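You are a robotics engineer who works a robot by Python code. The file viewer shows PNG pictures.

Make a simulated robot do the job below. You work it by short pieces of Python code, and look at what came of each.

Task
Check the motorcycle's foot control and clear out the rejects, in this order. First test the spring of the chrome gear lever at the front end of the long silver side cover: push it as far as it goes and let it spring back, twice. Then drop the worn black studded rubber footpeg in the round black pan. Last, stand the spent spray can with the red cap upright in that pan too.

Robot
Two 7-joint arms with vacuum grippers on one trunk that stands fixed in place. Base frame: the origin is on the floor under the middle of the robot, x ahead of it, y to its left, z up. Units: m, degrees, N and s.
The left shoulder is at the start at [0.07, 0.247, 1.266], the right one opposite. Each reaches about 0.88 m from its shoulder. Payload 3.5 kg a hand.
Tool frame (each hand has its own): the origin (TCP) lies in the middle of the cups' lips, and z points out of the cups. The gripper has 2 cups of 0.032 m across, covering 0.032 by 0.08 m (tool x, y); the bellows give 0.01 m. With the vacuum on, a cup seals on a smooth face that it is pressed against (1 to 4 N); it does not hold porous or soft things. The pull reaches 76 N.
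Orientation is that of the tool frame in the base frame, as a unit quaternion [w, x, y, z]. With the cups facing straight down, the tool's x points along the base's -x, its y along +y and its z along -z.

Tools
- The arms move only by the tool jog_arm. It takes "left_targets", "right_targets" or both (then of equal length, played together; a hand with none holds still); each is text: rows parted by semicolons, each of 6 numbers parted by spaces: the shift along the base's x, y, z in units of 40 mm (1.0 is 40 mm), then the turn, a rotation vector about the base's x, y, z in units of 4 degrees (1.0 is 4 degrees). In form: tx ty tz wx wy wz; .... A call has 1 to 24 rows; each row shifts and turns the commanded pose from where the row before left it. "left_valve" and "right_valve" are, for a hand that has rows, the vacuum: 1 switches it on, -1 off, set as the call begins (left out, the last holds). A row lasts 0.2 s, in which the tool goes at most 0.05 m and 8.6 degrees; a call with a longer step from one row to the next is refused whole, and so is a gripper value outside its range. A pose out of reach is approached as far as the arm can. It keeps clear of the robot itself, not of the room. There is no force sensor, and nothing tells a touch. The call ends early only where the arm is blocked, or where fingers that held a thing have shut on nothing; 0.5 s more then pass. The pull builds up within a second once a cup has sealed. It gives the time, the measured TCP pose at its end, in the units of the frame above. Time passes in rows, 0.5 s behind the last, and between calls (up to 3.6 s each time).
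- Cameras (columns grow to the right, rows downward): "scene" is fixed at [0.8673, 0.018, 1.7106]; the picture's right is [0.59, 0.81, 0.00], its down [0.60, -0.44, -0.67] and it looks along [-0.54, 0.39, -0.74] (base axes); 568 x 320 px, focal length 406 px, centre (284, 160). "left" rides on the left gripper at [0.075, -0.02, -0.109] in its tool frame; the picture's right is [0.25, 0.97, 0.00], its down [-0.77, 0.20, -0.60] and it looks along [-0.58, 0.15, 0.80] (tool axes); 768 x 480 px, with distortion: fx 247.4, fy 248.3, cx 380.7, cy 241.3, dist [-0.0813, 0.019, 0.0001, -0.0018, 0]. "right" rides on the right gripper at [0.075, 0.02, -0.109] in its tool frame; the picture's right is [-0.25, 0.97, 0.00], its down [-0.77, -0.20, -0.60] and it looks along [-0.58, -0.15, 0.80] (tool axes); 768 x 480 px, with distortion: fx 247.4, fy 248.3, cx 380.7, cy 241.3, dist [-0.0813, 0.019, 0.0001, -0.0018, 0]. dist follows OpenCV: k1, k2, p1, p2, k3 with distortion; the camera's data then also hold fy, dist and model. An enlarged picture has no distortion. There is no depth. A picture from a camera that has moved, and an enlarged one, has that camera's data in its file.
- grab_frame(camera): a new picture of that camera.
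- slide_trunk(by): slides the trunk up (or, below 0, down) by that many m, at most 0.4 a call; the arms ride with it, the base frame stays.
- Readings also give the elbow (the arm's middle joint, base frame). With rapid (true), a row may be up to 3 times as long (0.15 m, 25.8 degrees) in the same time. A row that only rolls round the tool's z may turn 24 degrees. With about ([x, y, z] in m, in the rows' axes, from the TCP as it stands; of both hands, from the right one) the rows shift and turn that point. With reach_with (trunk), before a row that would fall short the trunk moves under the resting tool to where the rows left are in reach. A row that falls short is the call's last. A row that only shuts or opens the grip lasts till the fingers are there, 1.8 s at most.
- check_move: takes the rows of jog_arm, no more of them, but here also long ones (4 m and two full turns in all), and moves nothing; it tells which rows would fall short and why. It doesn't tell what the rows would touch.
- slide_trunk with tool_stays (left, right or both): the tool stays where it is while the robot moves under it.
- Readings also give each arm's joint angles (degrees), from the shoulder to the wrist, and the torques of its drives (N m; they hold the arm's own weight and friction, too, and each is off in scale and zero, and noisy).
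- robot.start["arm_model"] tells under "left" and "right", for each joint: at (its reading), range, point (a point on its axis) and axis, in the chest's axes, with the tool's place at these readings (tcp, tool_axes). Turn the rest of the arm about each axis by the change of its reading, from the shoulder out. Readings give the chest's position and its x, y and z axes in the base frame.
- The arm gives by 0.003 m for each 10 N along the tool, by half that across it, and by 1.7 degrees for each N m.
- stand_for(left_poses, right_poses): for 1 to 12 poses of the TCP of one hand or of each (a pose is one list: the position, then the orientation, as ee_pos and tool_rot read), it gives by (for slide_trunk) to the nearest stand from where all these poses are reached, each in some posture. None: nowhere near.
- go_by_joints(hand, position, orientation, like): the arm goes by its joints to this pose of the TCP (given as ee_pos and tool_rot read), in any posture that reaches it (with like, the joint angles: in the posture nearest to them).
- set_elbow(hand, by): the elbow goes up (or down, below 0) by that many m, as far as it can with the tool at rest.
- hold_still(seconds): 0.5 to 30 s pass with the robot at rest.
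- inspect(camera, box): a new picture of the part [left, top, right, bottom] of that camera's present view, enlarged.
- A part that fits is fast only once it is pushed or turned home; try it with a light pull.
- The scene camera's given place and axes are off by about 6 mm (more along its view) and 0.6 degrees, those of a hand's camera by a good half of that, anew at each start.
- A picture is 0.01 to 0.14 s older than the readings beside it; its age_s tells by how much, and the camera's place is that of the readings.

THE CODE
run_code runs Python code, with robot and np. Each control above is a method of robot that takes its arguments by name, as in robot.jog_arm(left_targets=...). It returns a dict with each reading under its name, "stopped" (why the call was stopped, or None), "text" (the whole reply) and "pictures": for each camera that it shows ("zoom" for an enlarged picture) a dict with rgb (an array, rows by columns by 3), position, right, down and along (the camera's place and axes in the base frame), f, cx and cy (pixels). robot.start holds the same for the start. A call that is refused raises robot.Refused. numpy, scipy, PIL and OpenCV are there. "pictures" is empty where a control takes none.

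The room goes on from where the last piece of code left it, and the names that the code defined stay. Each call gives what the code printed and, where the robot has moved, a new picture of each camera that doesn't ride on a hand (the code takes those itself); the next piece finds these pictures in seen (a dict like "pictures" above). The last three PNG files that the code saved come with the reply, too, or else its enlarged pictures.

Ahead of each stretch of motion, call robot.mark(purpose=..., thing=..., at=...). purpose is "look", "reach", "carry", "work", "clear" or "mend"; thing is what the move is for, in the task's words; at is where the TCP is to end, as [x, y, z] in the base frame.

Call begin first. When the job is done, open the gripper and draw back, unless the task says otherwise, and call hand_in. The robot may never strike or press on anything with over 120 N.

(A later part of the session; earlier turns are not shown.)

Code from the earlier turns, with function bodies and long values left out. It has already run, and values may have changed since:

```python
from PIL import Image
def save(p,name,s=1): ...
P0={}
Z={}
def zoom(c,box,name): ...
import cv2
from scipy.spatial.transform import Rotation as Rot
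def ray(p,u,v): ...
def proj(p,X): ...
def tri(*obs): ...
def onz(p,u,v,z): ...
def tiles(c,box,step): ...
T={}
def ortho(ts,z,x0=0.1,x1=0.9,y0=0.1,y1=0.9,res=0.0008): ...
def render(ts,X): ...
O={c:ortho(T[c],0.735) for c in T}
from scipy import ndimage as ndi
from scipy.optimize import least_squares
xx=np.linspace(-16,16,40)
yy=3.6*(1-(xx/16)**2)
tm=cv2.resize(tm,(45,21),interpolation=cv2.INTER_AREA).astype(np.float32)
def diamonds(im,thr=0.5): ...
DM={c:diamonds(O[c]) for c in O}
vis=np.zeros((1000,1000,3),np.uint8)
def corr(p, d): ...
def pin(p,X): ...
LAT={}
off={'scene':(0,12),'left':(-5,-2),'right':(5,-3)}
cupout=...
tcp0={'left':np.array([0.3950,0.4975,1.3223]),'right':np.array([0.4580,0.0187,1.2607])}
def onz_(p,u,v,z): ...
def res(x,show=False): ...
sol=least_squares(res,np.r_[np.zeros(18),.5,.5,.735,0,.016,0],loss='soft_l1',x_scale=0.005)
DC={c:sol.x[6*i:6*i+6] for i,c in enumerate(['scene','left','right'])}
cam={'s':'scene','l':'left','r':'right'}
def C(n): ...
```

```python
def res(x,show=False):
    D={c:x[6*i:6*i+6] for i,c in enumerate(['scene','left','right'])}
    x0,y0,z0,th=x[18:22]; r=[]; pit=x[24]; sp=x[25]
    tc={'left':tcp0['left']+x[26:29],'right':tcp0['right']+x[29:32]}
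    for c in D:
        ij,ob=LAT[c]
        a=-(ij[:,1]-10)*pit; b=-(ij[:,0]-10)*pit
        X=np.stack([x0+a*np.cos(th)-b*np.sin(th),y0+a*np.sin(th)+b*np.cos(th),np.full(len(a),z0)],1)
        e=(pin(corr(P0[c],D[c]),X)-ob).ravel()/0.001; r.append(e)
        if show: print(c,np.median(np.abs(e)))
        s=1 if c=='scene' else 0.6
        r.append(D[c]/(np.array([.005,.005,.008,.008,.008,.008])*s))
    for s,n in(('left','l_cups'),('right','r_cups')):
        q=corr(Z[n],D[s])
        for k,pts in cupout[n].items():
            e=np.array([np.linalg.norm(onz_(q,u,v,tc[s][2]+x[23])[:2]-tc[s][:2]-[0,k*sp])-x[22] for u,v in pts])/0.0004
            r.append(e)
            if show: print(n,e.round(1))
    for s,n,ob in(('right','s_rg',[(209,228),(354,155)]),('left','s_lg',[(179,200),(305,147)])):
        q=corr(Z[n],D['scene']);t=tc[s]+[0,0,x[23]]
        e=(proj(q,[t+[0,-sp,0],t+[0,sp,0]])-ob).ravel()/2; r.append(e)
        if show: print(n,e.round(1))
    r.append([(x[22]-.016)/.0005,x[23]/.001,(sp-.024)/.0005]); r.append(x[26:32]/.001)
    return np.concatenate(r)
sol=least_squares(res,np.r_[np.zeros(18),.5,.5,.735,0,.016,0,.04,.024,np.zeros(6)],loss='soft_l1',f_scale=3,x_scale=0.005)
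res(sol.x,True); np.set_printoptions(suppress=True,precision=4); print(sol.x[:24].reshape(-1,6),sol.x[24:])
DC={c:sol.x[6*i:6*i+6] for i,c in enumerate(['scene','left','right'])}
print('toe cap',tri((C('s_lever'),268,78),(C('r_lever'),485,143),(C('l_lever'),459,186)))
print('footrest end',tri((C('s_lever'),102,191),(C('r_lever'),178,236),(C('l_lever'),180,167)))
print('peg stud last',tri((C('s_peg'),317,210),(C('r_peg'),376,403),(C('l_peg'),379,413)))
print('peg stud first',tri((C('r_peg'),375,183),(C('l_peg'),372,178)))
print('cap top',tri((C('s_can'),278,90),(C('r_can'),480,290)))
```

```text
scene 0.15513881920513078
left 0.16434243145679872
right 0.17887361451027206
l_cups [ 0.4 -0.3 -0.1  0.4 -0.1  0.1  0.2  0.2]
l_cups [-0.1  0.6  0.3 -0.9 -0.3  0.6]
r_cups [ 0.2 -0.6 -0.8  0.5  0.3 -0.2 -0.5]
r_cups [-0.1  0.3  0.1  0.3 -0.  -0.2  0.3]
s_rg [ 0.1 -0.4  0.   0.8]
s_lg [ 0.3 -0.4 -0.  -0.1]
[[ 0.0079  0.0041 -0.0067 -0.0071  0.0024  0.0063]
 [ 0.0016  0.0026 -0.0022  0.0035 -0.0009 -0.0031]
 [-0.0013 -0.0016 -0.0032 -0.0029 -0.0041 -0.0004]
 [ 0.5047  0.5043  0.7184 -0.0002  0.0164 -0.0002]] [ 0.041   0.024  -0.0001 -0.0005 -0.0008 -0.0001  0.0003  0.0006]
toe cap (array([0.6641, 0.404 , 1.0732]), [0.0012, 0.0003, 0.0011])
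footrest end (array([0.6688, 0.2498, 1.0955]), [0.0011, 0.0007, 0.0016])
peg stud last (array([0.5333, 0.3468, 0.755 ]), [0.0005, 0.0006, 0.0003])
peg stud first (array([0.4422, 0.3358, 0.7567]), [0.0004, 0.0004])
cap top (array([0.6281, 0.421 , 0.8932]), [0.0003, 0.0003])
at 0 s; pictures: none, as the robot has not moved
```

```python
for a in (('scene',[372,212,452,305],'s_lv2'),('right',[590,195,715,305],'r_lv2'),('left',[240,235,340,320],'l_lv2')):
    p=zoom(*a); save(p,a[2]+'.png',2)
```

```text
s_lv2 (320, 568, 3) {'position': array([0.8673, 0.018 , 1.7106]), 'right': array([0.587 , 0.8096, 0.    ]), 'down': array([ 0.6009, -0.4357, -0.6702]), 'along': array([-0.5426,  0.3934, -0.7422]), 'f': np.float64(1396.2), 'cx': np.float64(-156.4), 'cy': np.float64(-178.9), 'age_s': np.float64(0.024)}
r_lv2 (480, 768, 3) {'position': array([0.3839, 0.0379, 1.3698]), 'right': array([ 0.2528,  0.9675, -0.0003]), 'down': array([ 0.771 , -0.2012,  0.6041]), 'along': array([ 0.5845, -0.1529, -0.7969]), 'f': np.float64(983.6), 'cx': np.float64(-792.2), 'cy': np.float64(202.2), 'age_s': np.float64(0.041)}
l_lv2 (480, 768, 3) {'position': array([0.3194, 0.4765, 1.4304]), 'right': array([-0.2523,  0.9676,  0.0001]), 'down': array([0.7711, 0.201 , 0.6043]), 'along': array([ 0.5846,  0.1526, -0.7968]), 'f': np.float64(1359.4), 'cx': np.float64(893.8), 'cy': np.float64(35.4), 'age_s': np.float64(0.054)}
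at 0 s; pictures: s_lv2.png, r_lv2.png, l_lv2.png
```

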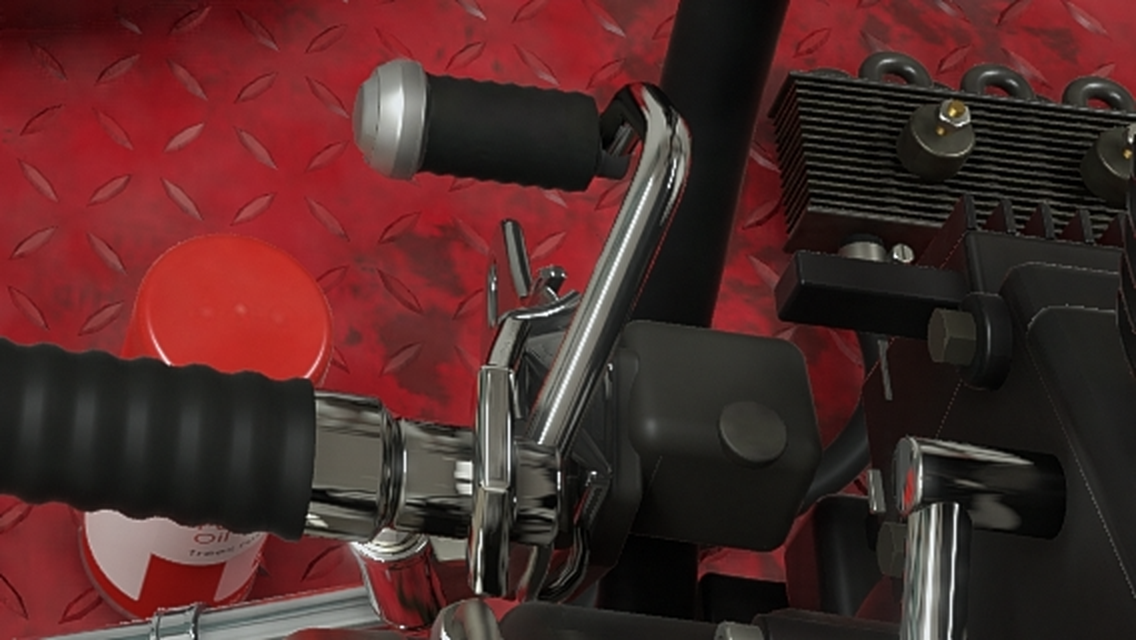

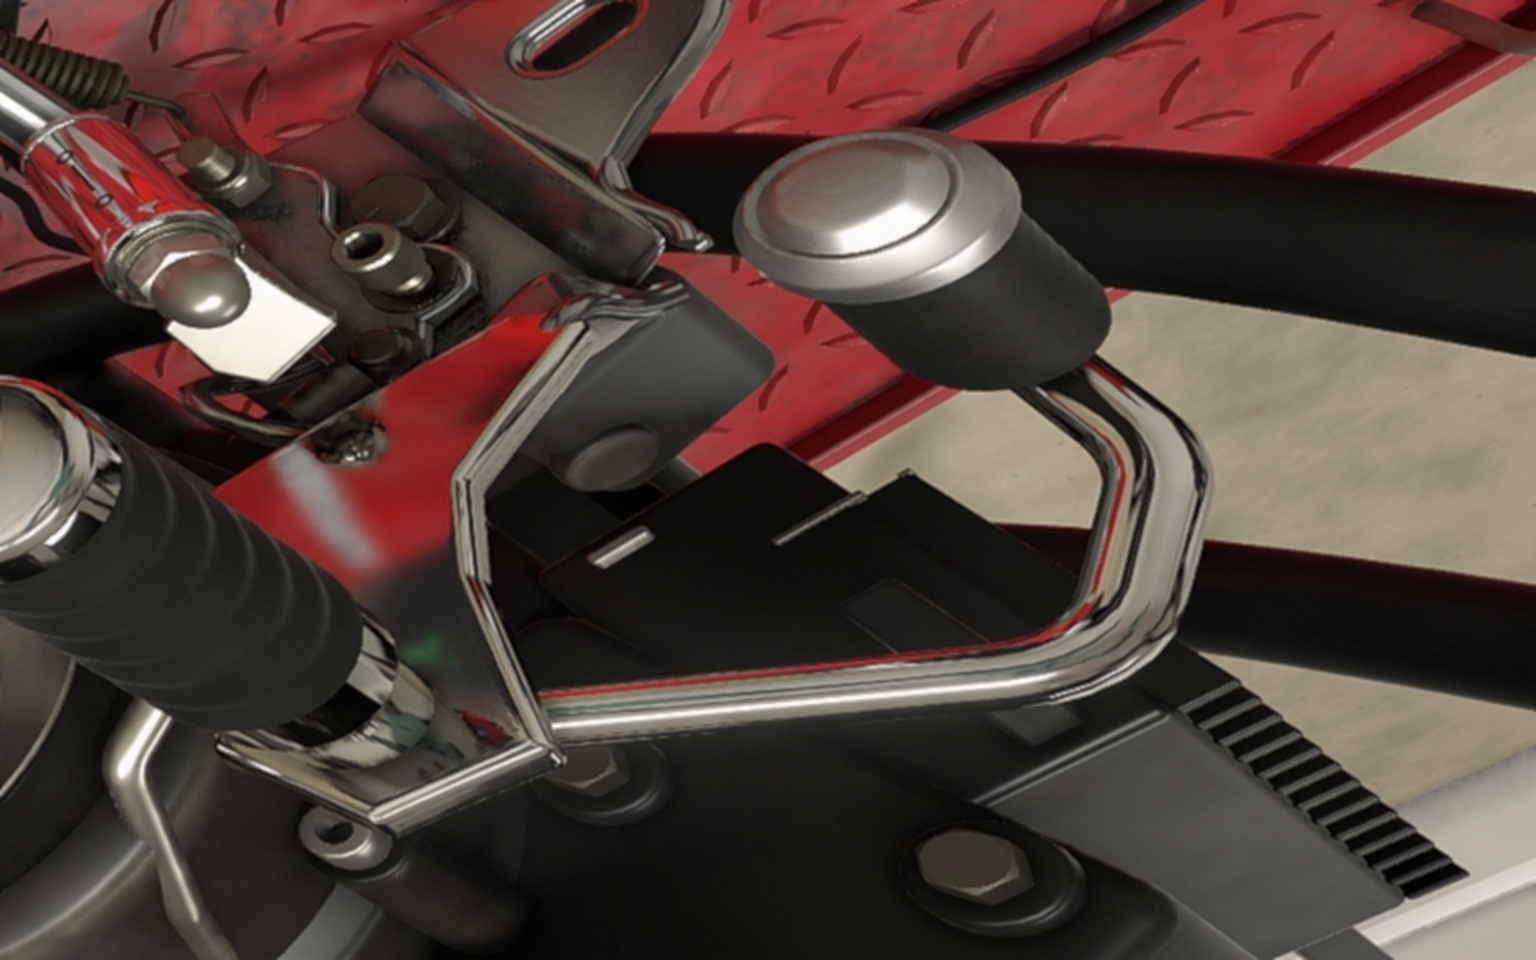

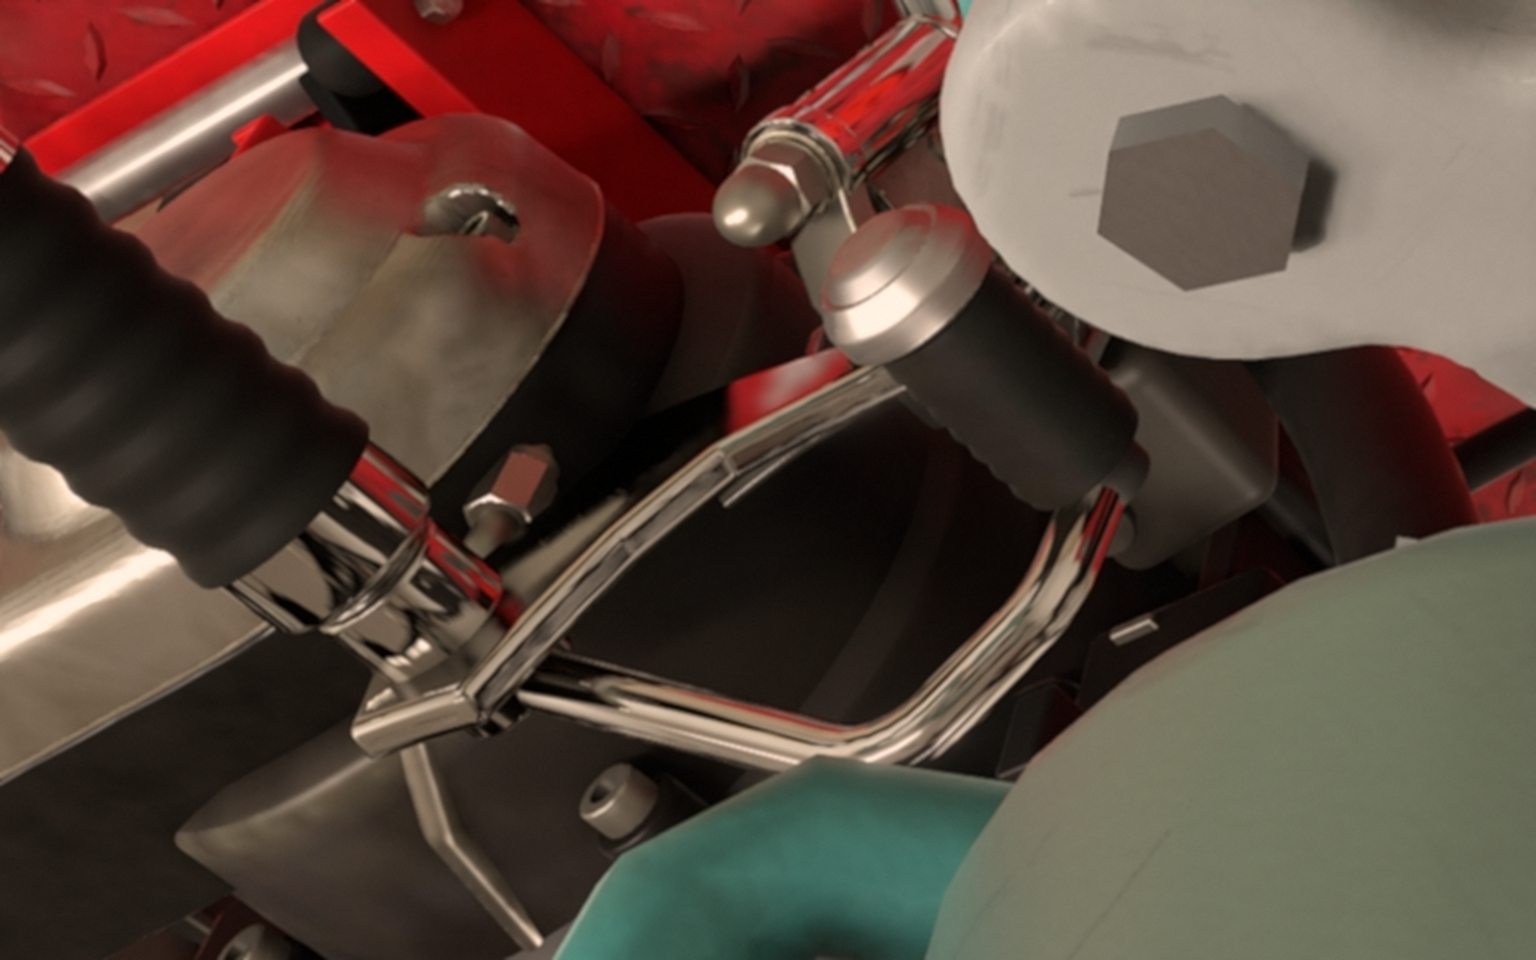

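```python
ZD=0.7184
CP={c:corr(P0[c],DC[c]) for c in P0}
e1=onz(CP['scene'],621/2,115/2,ZD); e2=onz(CP['scene'],521/2,638/2,ZD); e3=onz(CP['left'],88/1.5,440/1.5,ZD)
print(e1,e2,e3,np.degrees(np.arctan2(*(e1-e2)[1::-1])),np.degrees(np.arctan2(*(e1-e3)[1::-1])))
ang=np.arctan2(*(e1-e3)[1::-1])
F=np.array([np.cos(ang),np.sin(ang),0]); N=np.array([F[1],-F[0],0]); UP=np.array([0,0,1.])
B=np.stack([N,F,UP])
def t2(name,*o):
    X,r=tri(*[(C(n),u/2,v/2) for n,u,v in o]); print(name,X,'nfz',B@X,r); return X
t2('toe cap',('s_lv2',366,117),('r_lv2',848,182),('l_lv2',872,256))
print('footrest end nfz',B@[0.6688,0.2498,1.0955])
t2('bracket top front',('s_lv2',494,488),('r_lv2',553,757),('l_lv2',474,708))
t2('bracket top rear',('r_lv2',382,825),('l_lv2',364,735))
t2('bracket mid',('s_lv2',497,367),('r_lv2',468,483),('l_lv2',728,462))
t2('lever bend',('s_lv2',665,165),('r_lv2',1090,650),('l_lv2',880,748))
t2('bolt',('s_lv2',933,335),('r_lv2',965,865))
t2('acorn',('r_lv2',200,288),('l_lv2',758,204))
def onn(p,u,v,n):
    o,d=ray(p,u,v);return B@(o+d*(n-o@N)/(d@N))
for nm,uv,z in (('toe inner',(597,143),1.073),('toe rubber outer',(425,124),1.073),('toe e1',(510,83),1.073),('toe e2',(500,181),1.073),('hub',(537,493),1.095),('footrest inner',(312,462),1.095),('fr e1',(150,358),1.095),('fr e2',(138,518),1.095)):
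    print(nm,B@onz(C('s_lv2'),uv[0]/2,uv[1]/2,z))
# pan
rim=[('s_pan',[(105,150),(135,80),(200,41),(270,30),(345,43),(420,88),(459,170),(435,243),(380,281),(295,297),(215,287),(140,238)]),
('l_pan',[(159,230),(175,140),(215,55),(258,2),(540,4),(577,80),(586,170),(565,280),(510,375),(430,440),(340,459),(250,434),(185,350)]),
('r_pan',[(145,10),(170,80),(230,146),(340,174),(450,157),(560,115),(680,45)])]
def circ(obs,x0):
    def r(x): return [np.linalg.norm(onz_(C(n),u,v,x[2])[:2]-x[:2])-x[3] for n,pts in obs for u,v in pts]
    s=least_squares(r,x0); return s.x,np.abs(s.fun).max()
print('rim',circ(rim,[.32,.6,.8,.15]))
print('floor',circ([('s_pan',[(172,138),(215,114),(270,107),(320,117),(363,139),(409,215)]),('l_pan',[(290,62),(375,35),(460,72),(503,200),(480,290),(425,367),(335,403),(240,360),(202,240),(225,135)])],[.32,.6,.72,.12]))
```

```text
[-0.2381  0.9762  0.7184] [0.5466 0.1896 0.7184] [ 1.5338 -0.7921  0.7184] 134.93071855914354 135.05826358260828
toe cap [0.6614 0.4019 1.073 ] nfz [ 0.7517 -0.1843  1.073 ] [0.0007, 0.0012, 0.001]
footrest end nfz [ 0.6492 -0.2969  1.0955]
bracket top front [0.756  0.3455 1.1095] nfz [ 0.7786 -0.2911  1.1095] [0.0127, 0.0123, 0.0008]
bracket top rear [0.7622 0.3289 1.1162] nfz [ 0.7712 -0.3072  1.1162] [0.0009, 0.0009]
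bracket mid [0.7317 0.3765 1.0639] nfz [ 0.7834 -0.252   1.0639] [0.0034, 0.0031, 0.0004]
lever bend [0.7305 0.4208 1.1241] nfz [ 0.8139 -0.2198  1.1241] [0.0016, 0.0018, 0.0004]
bolt [0.7977 0.4364 1.1208] nfz [ 0.8724 -0.2564  1.1208] [0.0003, 0.0003]
acorn [0.7233 0.3626 1.0005] nfz [ 0.7676 -0.2558  1.0005] [0.0, 0.0]
toe inner [ 0.8117 -0.1841  1.073 ]
toe rubber outer [ 0.767  -0.1849  1.073 ]
toe e1 [ 0.7898 -0.1685  1.073 ]
toe e2 [ 0.786  -0.1996  1.073 ]
hub [ 0.7859 -0.2968  1.095 ]
footrest inner [ 0.734  -0.2968  1.095 ]
fr e1 [ 0.6954 -0.2758  1.095 ]
fr e2 [ 0.6943 -0.3167  1.095 ]
rim (array([0.3167, 0.6055, 0.8033, 0.1648]), np.float64(0.00265213287573951))
floor (array([0.317 , 0.6034, 0.7264, 0.1315]), np.float64(0.0019166556065931817))
at 0 s; pictures: none, as the robot has not moved
```

```python
def onp(p,u,v,pt,nn):
    o,d=ray(p,u,v);nn=np.array(nn,float);return o+d*((np.array(pt)-o)@nn)/(d@nn)
t=tcp0['right']
for nm,uv in (('box top front',(226,84)),('box bottom front',(265,166)),('box top back',(205,45)),('nut1',(178,177)),('nut2',(330,105))):
    print(nm,onp(C('s_rg'),*uv,t,[0,1,0])-t)
zb=onp(C('s_rg'),226,84,t,[0,1,0])[2]
print(onz(C('s_rg'),163,106,zb)-t,onz(C('s_rg'),284,60,zb)-t)
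for a in (('scene',[0,30,150,220],'s_wr'),('scene',[400,0,568,240],'s_fr'),('right',[560,180,768,480],'r_fr')):
    p=zoom(*a); save(p,a[2]+'.png',2)
```

```text
box top front [-0.8811  0.     -0.7812]
box bottom front [0.1471 0.     0.1679]
box top back [-1.4008  0.     -1.1973]
nut1 [0.398  0.     0.4298]
nut2 [0.4437 0.     0.4761]
[-0.8892 -0.056  -0.7812] [-0.878   0.0543 -0.7812]
s_wr (320, 568, 3) {'position': array([0.8673, 0.018 , 1.7106]), 'right': array([0.587 , 0.8096, 0.    ]), 'down': array([ 0.6009, -0.4357, -0.6702]), 'along': array([-0.5426,  0.3934, -0.7422]), 'f': np.float64(683.4), 'cx': np.float64(478.3), 'cy': np.float64(218.9), 'age_s': np.float64(0.024)}
s_fr (320, 568, 3) {'position': array([0.8673, 0.018 , 1.7106]), 'right': array([0.587 , 0.8096, 0.    ]), 'down': array([ 0.6009, -0.4357, -0.6702]), 'along': array([-0.5426,  0.3934, -0.7422]), 'f': np.float64(541.0), 'cx': np.float64(189.3), 'cy': np.float64(213.3), 'age_s': np.float64(0.024)}
r_fr (480, 768, 3) {'position': array([0.3839, 0.0379, 1.3698]), 'right': array([ 0.2528,  0.9675, -0.0003]), 'down': array([ 0.771 , -0.2012,  0.6041]), 'along': array([ 0.5845, -0.1529, -0.7969]), 'f': np.float64(362.9), 'cx': np.float64(144.7), 'cy': np.float64(98.1), 'age_s': np.float64(0.041)}
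at 0 s; pictures: s_wr.png, s_fr.png, r_fr.png
```

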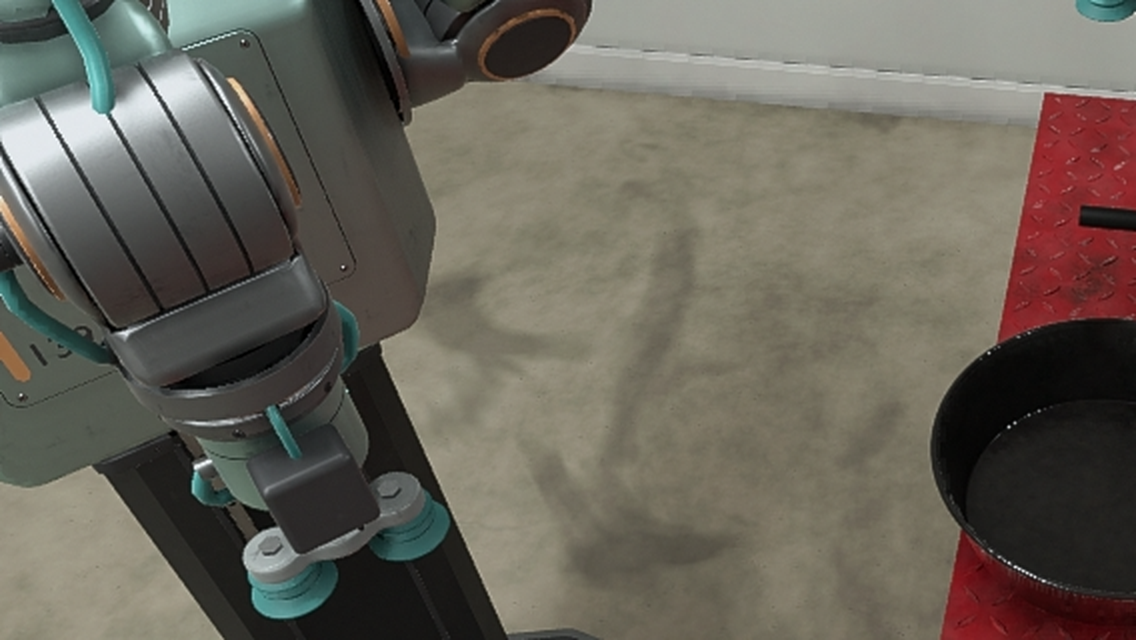

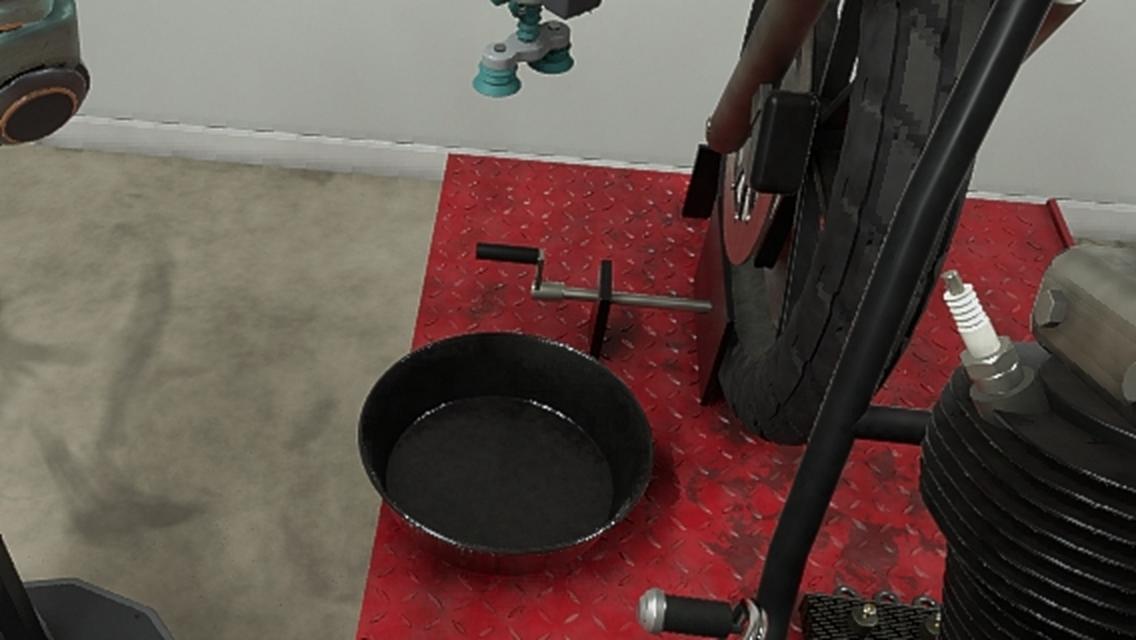

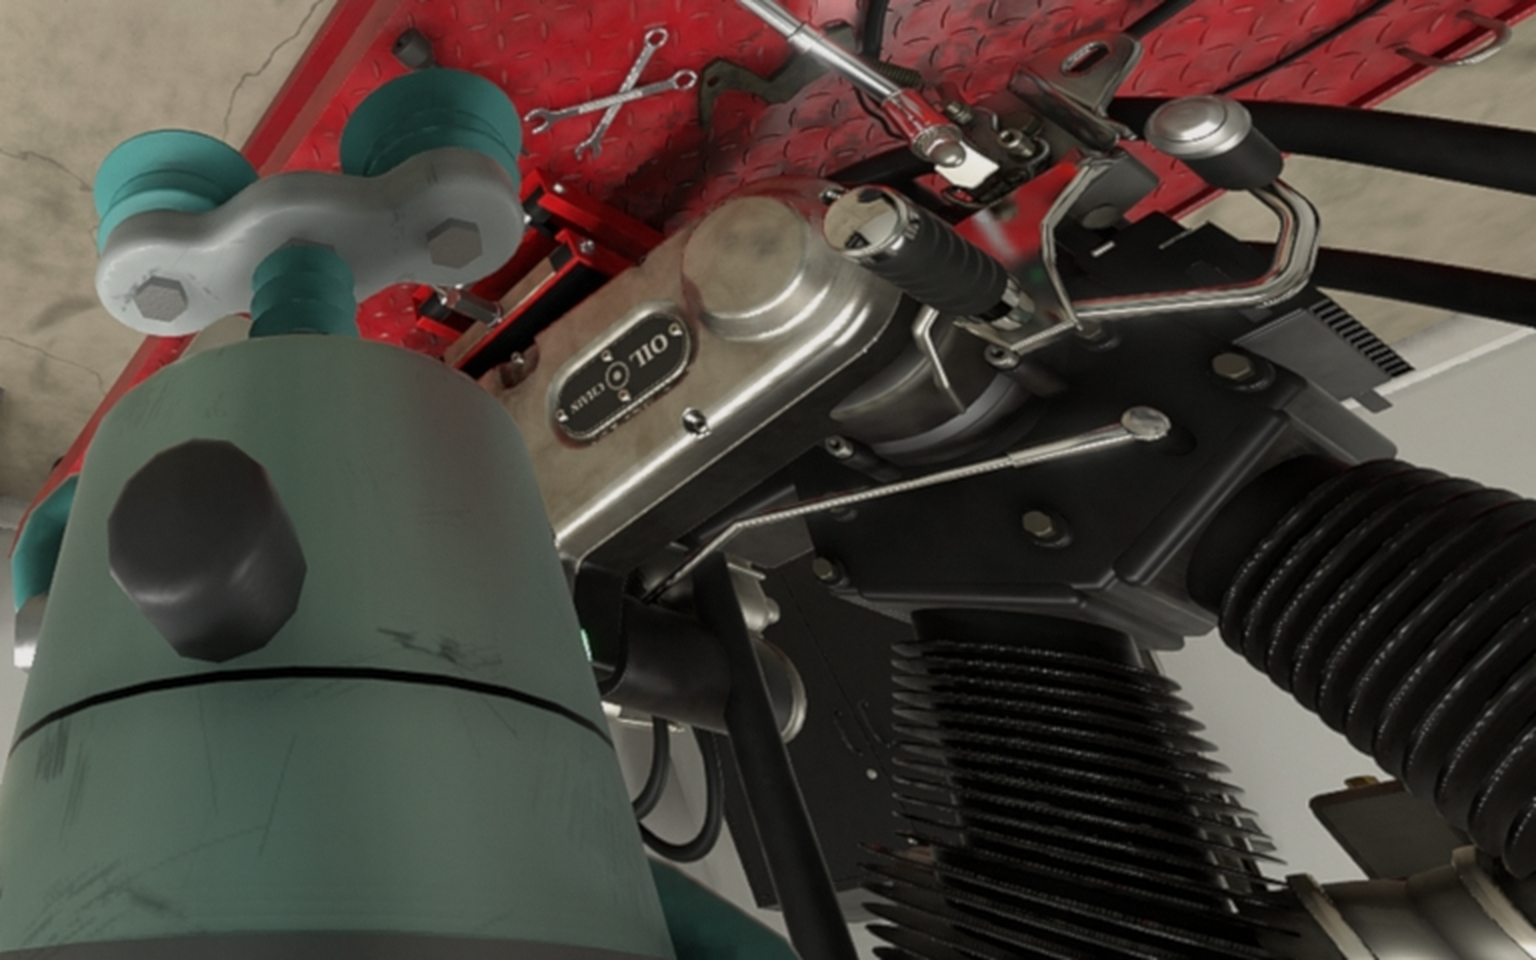

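```python
def rel(n,s):
    q=C(n); q['position']=q['position']-tcp0[s]; return q
a,b=rel('s_rg','right'),rel('s_lg','left')
print('box bfl',tri((a,213,190),(b,340,47)))
print('box bfr',tri((a,318,143),(b,425,14)))
print('nut',tri((a,178,177),(b,186,111)),tri((a,330,105),(b,315,59)))
xb=tri((a,213,190),(b,340,47))[0][0]
print('box top',onp(a,226,84,[xb,0,0],[1,0,0]))
w=rel('s_wr','right')
print('wrist ends',onz(w,25/2,250/2,.19),onz(w,268/2,140/2,.19),'top',onp(w,100/2,82/2,[0,0,0.19],ray(w,50,41)[1]))
print('flange',onz(w,135/2,395/2,.125),onz(w,341/2,320/2,.125))
# frame tube: planes from two views
def plane(p,a,b):
    o,d1=ray(p,*a);_,d2=ray(p,*b);n=np.cross(d1,d2);return o,n/np.linalg.norm(n)
o,n=plane(C('s_fr'),(780/2,590/2),(890/2,280/2))
for uv in ((1300,135),(1530,162)):
    print('tube',B@onp(C('r_fr'),uv[0]/2,uv[1]/2,o,n))
for uv in ((780,590),(840,420),(890,280),(925,190),(1020,5)):
    print(onn(C('s_fr'),uv[0]/2,uv[1]/2,0.86))
print('fork bottom',B@tri((C('s_fr'),725/2,135/2),(CP['left'],1003/1.5,190/1.5))[0])
print('fork',onn(CP['left'],1100/1.5,440/1.5,0.82),onn(CP['left'],1150/1.5,600/1.5,0.82))
print('stand tip',tri((CP['scene'],566/2,627/2),(CP['right'],727/1.5,210/1.5),(CP['left'],399/1.5,228/1.5)))
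```

```text
box bfl (array([ 0.0448, -0.0152,  0.0612]), [0.0004, 0.0004])
box bfr (array([0.0455, 0.0147, 0.061 ]), [0.0001, 0.0001])
nut (array([-0.0015, -0.0238,  0.0253]), [0.0001, 0.0001]) (array([-0.0018,  0.0247,  0.0251]), [0.0001, 0.0001])
box top [0.0448 0.0009 0.0965]
wrist ends [ 0.01   -0.0372  0.19  ] [-0.0014  0.0375  0.19  ] top [-0.0151  0.0024  0.2181]
flange [ 0.0085 -0.034   0.125 ] [0.0137 0.0334 0.125 ]
tube [ 0.8479 -0.1558  1.0518]
tube [ 0.8543 -0.1267  1.1078]
[ 0.86   -0.1261  1.0339]
[ 0.86   -0.0947  1.1872]
[ 0.86   -0.0746  1.2895]
[ 0.86   -0.067   1.3487]
[ 0.86   -0.0788  1.4627]
fork bottom [0.8561 0.4722 1.0354]
fork [0.82   0.2782 1.3181] [0.82   0.2323 1.3793]
stand tip (array([0.5884, 0.2305, 0.7798]), [0.0028, 0.0021, 0.0016])
at 0 s; pictures: none, as the robot has not moved
```

```python
from scipy.spatial.transform import Slerp
R0=Rot.from_quat([0,1,0,0])
def Ryaw(a): return Rot.from_euler('z',a,degrees=True)*R0
def W(n,f,z): return B.T@np.array([n,f,z])
def q2R(q): return Rot.from_quat([q[1],q[2],q[3],q[0]])
def R2q(R): q=R.as_quat(); return [q[3],q[0],q[1],q[2]]
cmd={'left':[tcp0['left']+[0,0,-0.0003],R0],'right':[tcp0['right'].copy(),R0]}
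def plan(p0,Ra,wps,step=0.035,astep=6.0,blend=0.04,nmin=2):
    pts=[np.array(p0)]+[np.array(w[0],float) for w in wps]; Rs=[Ra]+[w[1] for w in wps]
    seg=[max(np.linalg.norm(pts[i+1]-pts[i])/step,np.degrees((Rs[i+1]*Rs[i].inv()).magnitude())/astep,1e-6) for i in range(len(wps))]
    S=np.r_[0,np.cumsum(seg)]; pts=np.array(pts)
    def lin(s): return np.array([np.interp(s,S,pts[:,k]) for k in range(3)])
    def pos(s):
        for i in range(1,len(S)-1):
            b=min(blend/step,seg[i-1]/2,seg[i]/2)
            if abs(s-S[i])<b:
                u=(s-S[i]+b)/(2*b); return (1-u)**2*lin(S[i]-b)+2*u*(1-u)*pts[i]+u*u*lin(S[i]+b)
        return lin(s)
    n=nmin
    while True:
        w=np.minimum(1,np.minimum(np.arange(1,n+1),np.arange(n,0,-1))/2.6)
        if w.sum()>=S[-1]: break
        n+=1
    ss=np.minimum(np.cumsum(w)/w.sum()*S[-1],S[-1])
    sl=Slerp(S,Rot.concatenate(Rs))
    return [(pos(s),sl(s)) for s in ss]
def rows(p0,Ra,poses):
    out=[]
    for p,R in poses:
        out.append(' '.join('%.5f'%v for v in np.r_[(p-p0)/.04,(R*Ra.inv()).as_rotvec(degrees=True)/4])); p0,Ra=p,R
    return '; '.join(out)
LOG=[]
def show(r,h='left'):
    p=np.array(r[h+'_ee_pos'])
    print('t',r['t'],'stopped',r['stopped'],'pos',p,'nfz',B@p,'err mm',((p-cmd[h][0])*1000).round(1),'rot err',(q2R(r[h+'_tool_rot'])*cmd[h][1].inv()).as_rotvec(degrees=True).round(1))
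    print('  q',r[h+'_joint angles'],'tau',r[h+'_joint torques'],'elbow',r[h+'_elbow'],'chest',r['chest position'])
def play(poses,h='left',valve=None):
    kw={h+'_targets':rows(*cmd[h],poses)}
    if valve: kw[h+'_valve']=valve
    r=robot.jog_arm(**kw); cmd[h]=[poses[-1][0].copy(),poses[-1][1]]; LOG.append(r); show(r,h); return r
def go(wps,h='left',valve=None,**k): return play(plan(*cmd[h],wps,**k),h,valve)
RL=Ryaw(-45)
pre=W(0.757,-0.184,1.115)
seq=[(pre,RL),(W(.757,-.2,1.04),RL),(pre,RL),(W(.65,-.14,1.11),RL),(np.array([.488,.341,.80]),Ryaw(-87)),(np.array([.488,.341,.75]),Ryaw(-87)),(np.array([.488,.341,.9]),Ryaw(-87)),(np.array([.29,.63,.9]),Ryaw(-60)),(np.array([.29,.63,.77]),Ryaw(-60))]
print(robot.check_move(left_targets=rows(*cmd['left'],seq))['text'])
```

```text
every row is in reach
at 0 s; pictures: scene
```

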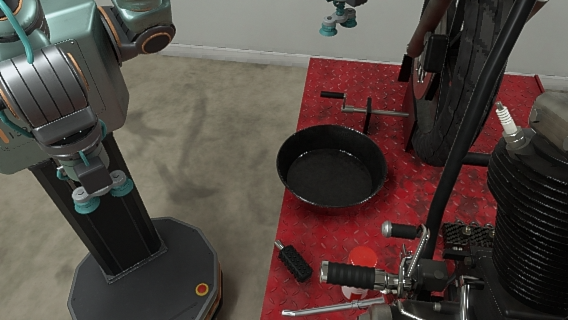

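```python
pre=W(0.757,-0.184,1.106)
robot.mark(purpose='reach',thing='chrome gear lever',at=pre.tolist())
r=go([(W(0.748,-0.17,1.155),RL),(pre,RL)],valve=-1)
def snap(c,name,s=1.5):
    p=robot.grab_frame(camera=c)['pictures'][c]; Z[name]=p; save(p,name+'.png',s); return p
def zq(c,box,name,s=1.5):
    p=robot.inspect(camera=c,box=box)['pictures']['zoom']; Z[name]=p
    if s: save(p,name+'.png',s)
    return p
snap('left','l_1'); zq('right',[560,170,768,350],'r_1'); zq('scene',[350,170,480,300],'s_1',2)
```

```text
t 3.1 stopped None pos [0.6659 0.405  1.1078] nfz [ 0.7571 -0.1853  1.1078] err mm [ 0.9 -0.8  1.8] rot err [-0.1  0.  -0.2]
  q [116.2, 5.8, -38.6, 52.8, -59.2, -52.3, -16.2] tau [20.84, -3.27, -2.74, -4.97, 0.07, -0.01, -0.01] elbow [0.3964, 0.3001, 1.4002] chest [-0.0008, 0.001, 1.2654]
at 3 s; pictures: scene, l_1.png, r_1.png, s_1.png
```

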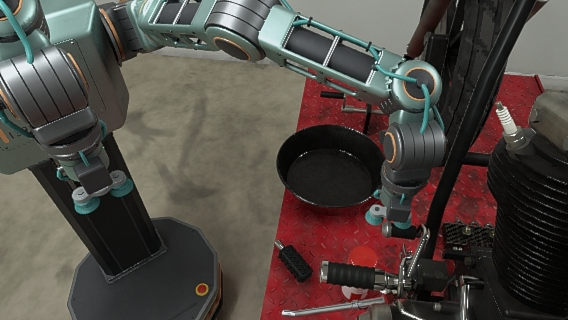

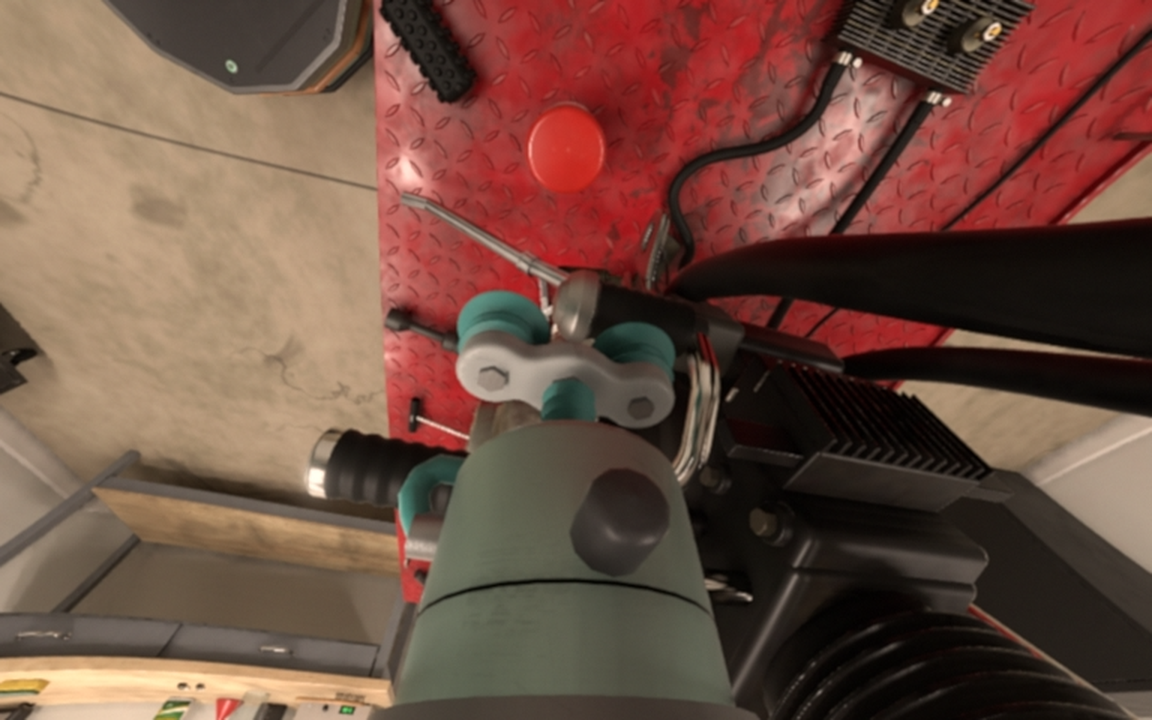

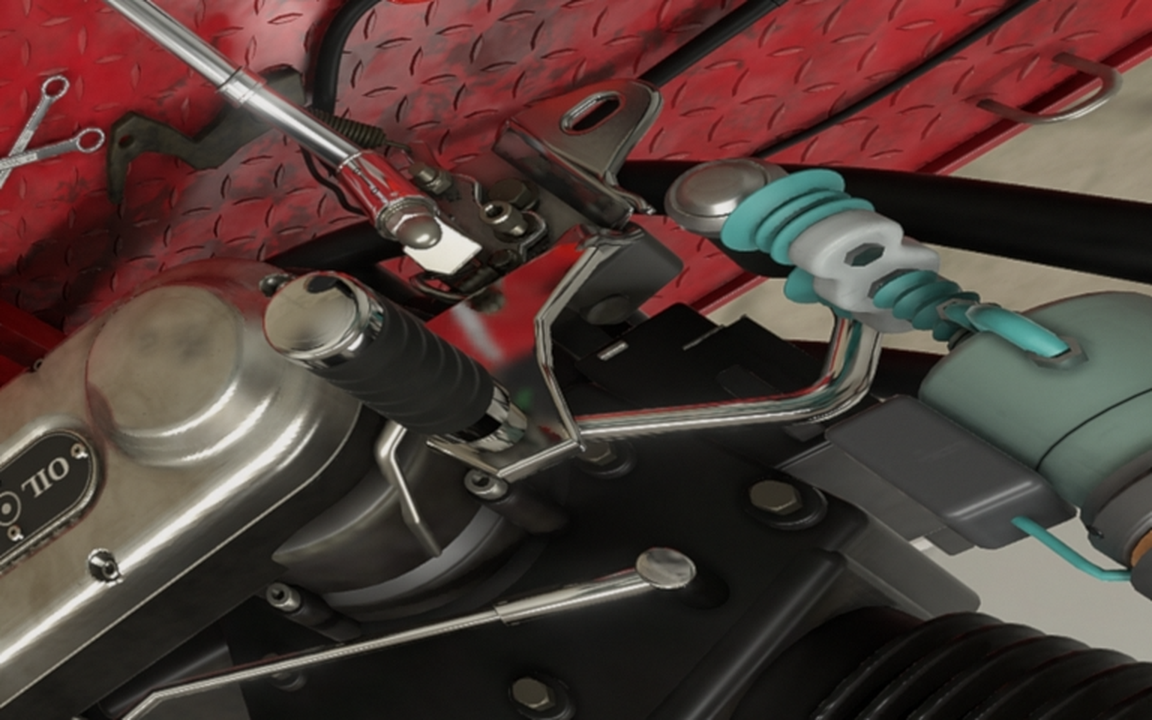

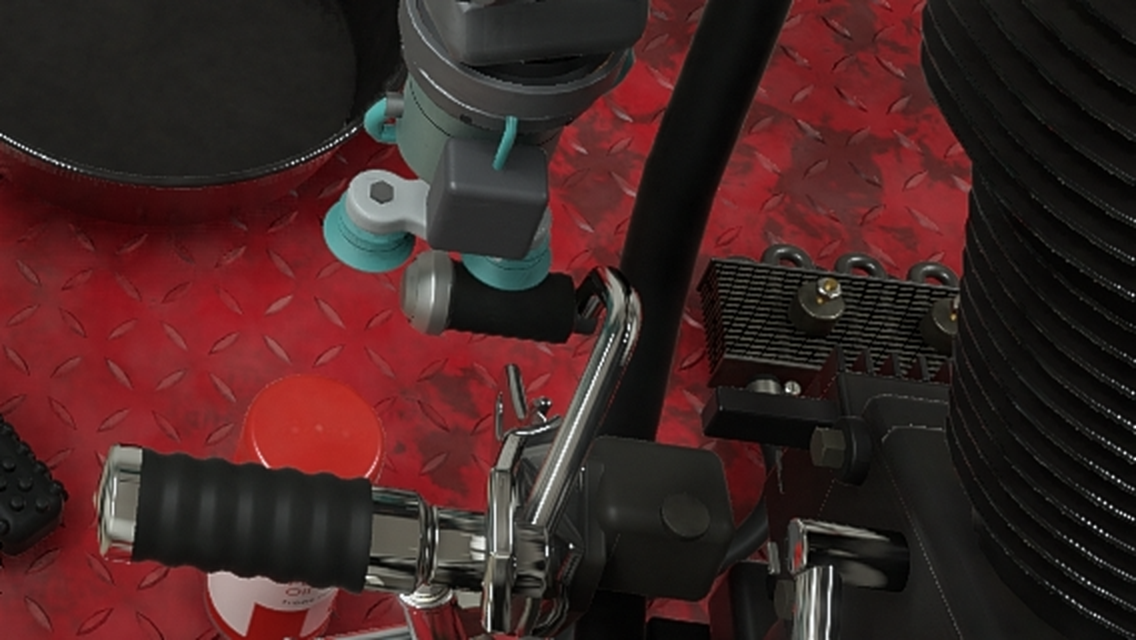

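```python
zq('left',[335,55,420,140],'l_can1',0); zq('left',[240,0,330,80],'l_peg1',0)
PV=np.array([-0.297,1.095]); rad=np.hypot(.113,.022); a0=np.degrees(np.arctan2(.022,.113))
def arc(a):
    t=np.radians(a+a0); return W(0.757,PV[0]+rad*np.cos(t),PV[1]-rad*np.sin(t)+0.0155)
robot.mark(purpose='work',thing='chrome gear lever',at=arc(18).tolist())
r=go([(arc(0),RL),(arc(9),RL),(arc(18),RL)],step=0.011)
zq('left',[280,120,520,330],'l_2'); zq('right',[560,170,768,350],'r_2'); zq('scene',[350,170,480,300],'s_2',2)
```

```text
t 4.8 stopped None pos [0.6701 0.3981 1.0728] nfz [ 0.7551 -0.1931  1.0728] err mm [-3.6  1.  18.1] rot err [ 0.5 -0.9  0.1]
  q [112.1, 4.9, -38.4, 51.7, -56.2, -48.8, -16.9] tau [2.87, -5.66, 3.47, 1.28, -1.25, 1.44, -0.11] elbow [0.4052, 0.2987, 1.3746] chest [-0.0057, -0.0016, 1.2676]
at 5 s; pictures: scene, l_2.png, r_2.png, s_2.png
```

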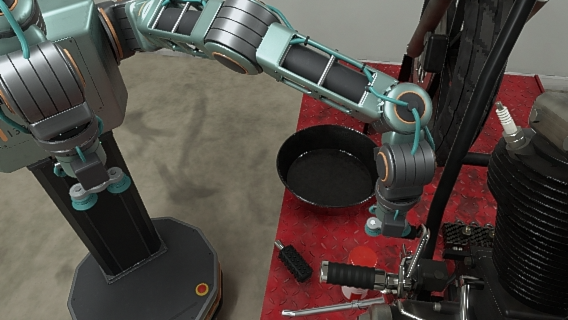

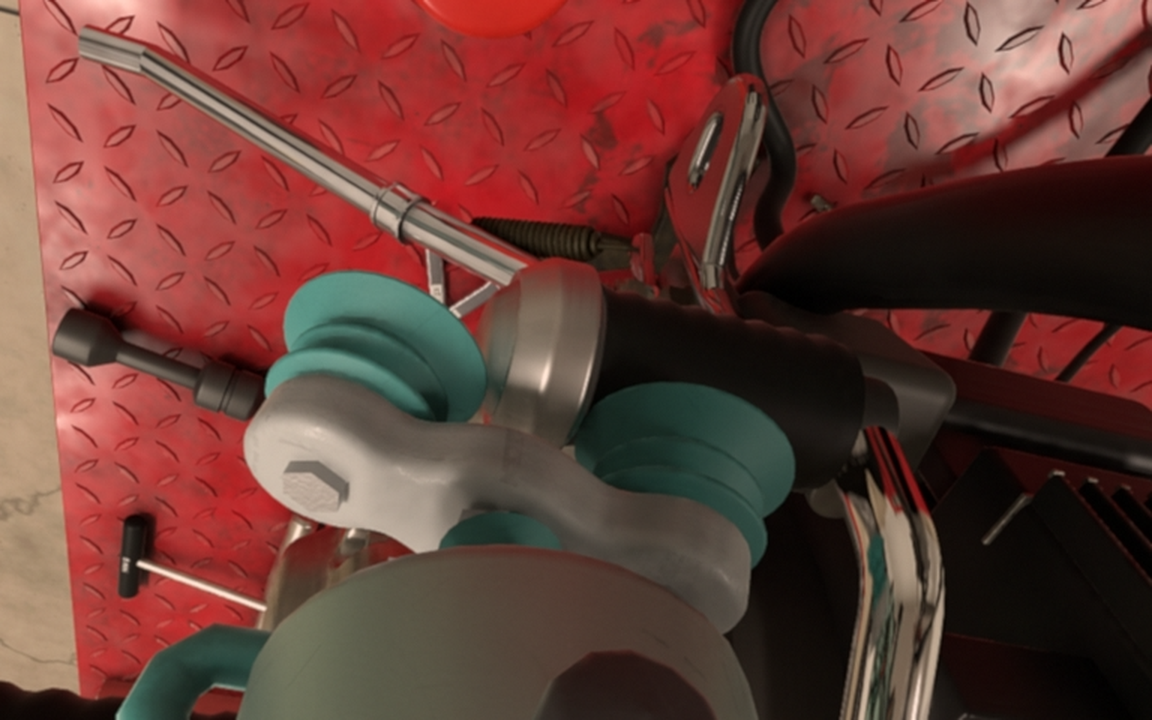

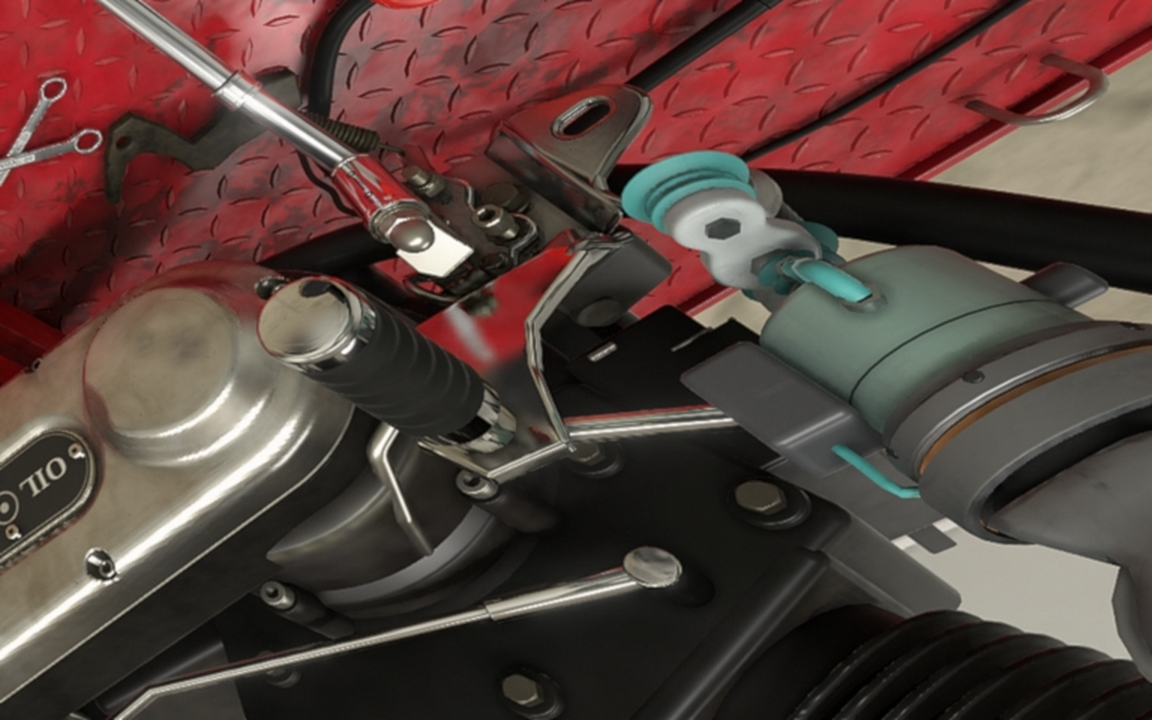

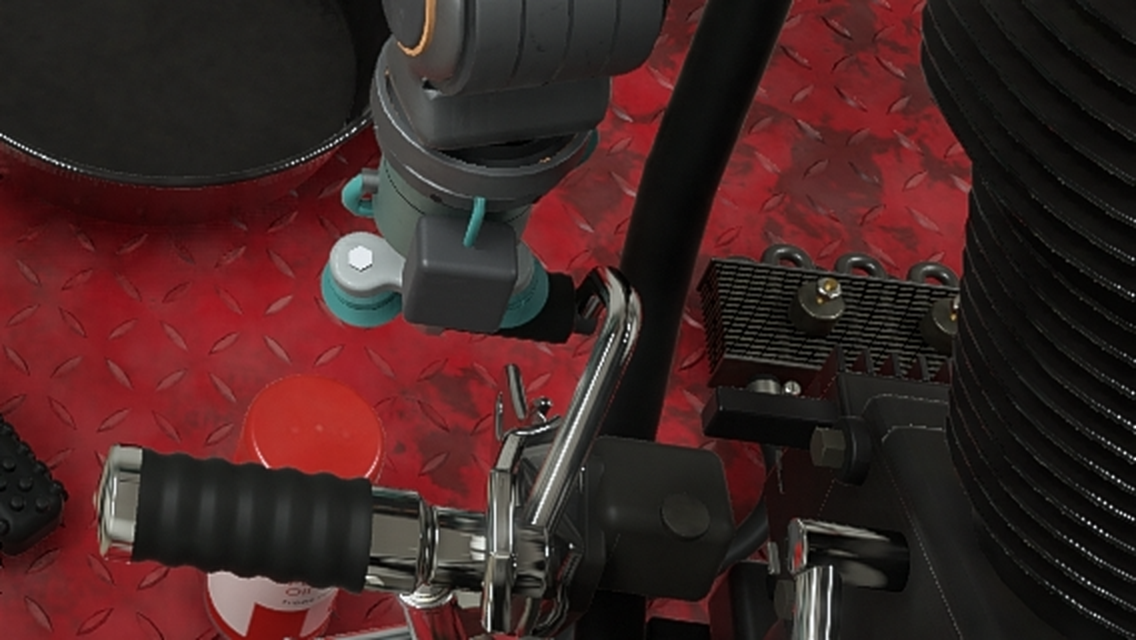

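```python
a=Z['s_1']['rgb'].astype(int);b=Z['s_2']['rgb'].astype(int)
Image.fromarray(np.clip(128+2*(b-a),0,255).astype(np.uint8)).resize((1136,640)).save('d.png')
zq('scene',[372,212,452,305],'s_3',2)
def shift(a,b,box):
    x0,y0,x1,y1=box
    A=cv2.cvtColor(a,cv2.COLOR_RGB2GRAY).astype(np.float32);Bb=cv2.cvtColor(b,cv2.COLOR_RGB2GRAY).astype(np.float32)
    M=np.array([[1,0,x0],[0,1,y0]],np.float32)
    cc,M=cv2.findTransformECC(A[y0:y1,x0:x1],Bb,M,cv2.MOTION_TRANSLATION)
    return cc,M[:,2]-[x0,y0]
print(shift(Z['s_lv2']['rgb'],Z['s_3']['rgb'],(285,40,350,120)),shift(Z['s_lv2']['rgb'],Z['s_3']['rgb'],(100,190,250,280)))
zq('right',[470,200,768,480],'r_3',2)
```

```text
(0.9475360972570918, array([0.0195, 0.0193])) (0.9340854854254563, array([-0.0062, -0.0211]))
at 5 s; pictures: d.png, s_3.png, r_3.png
```

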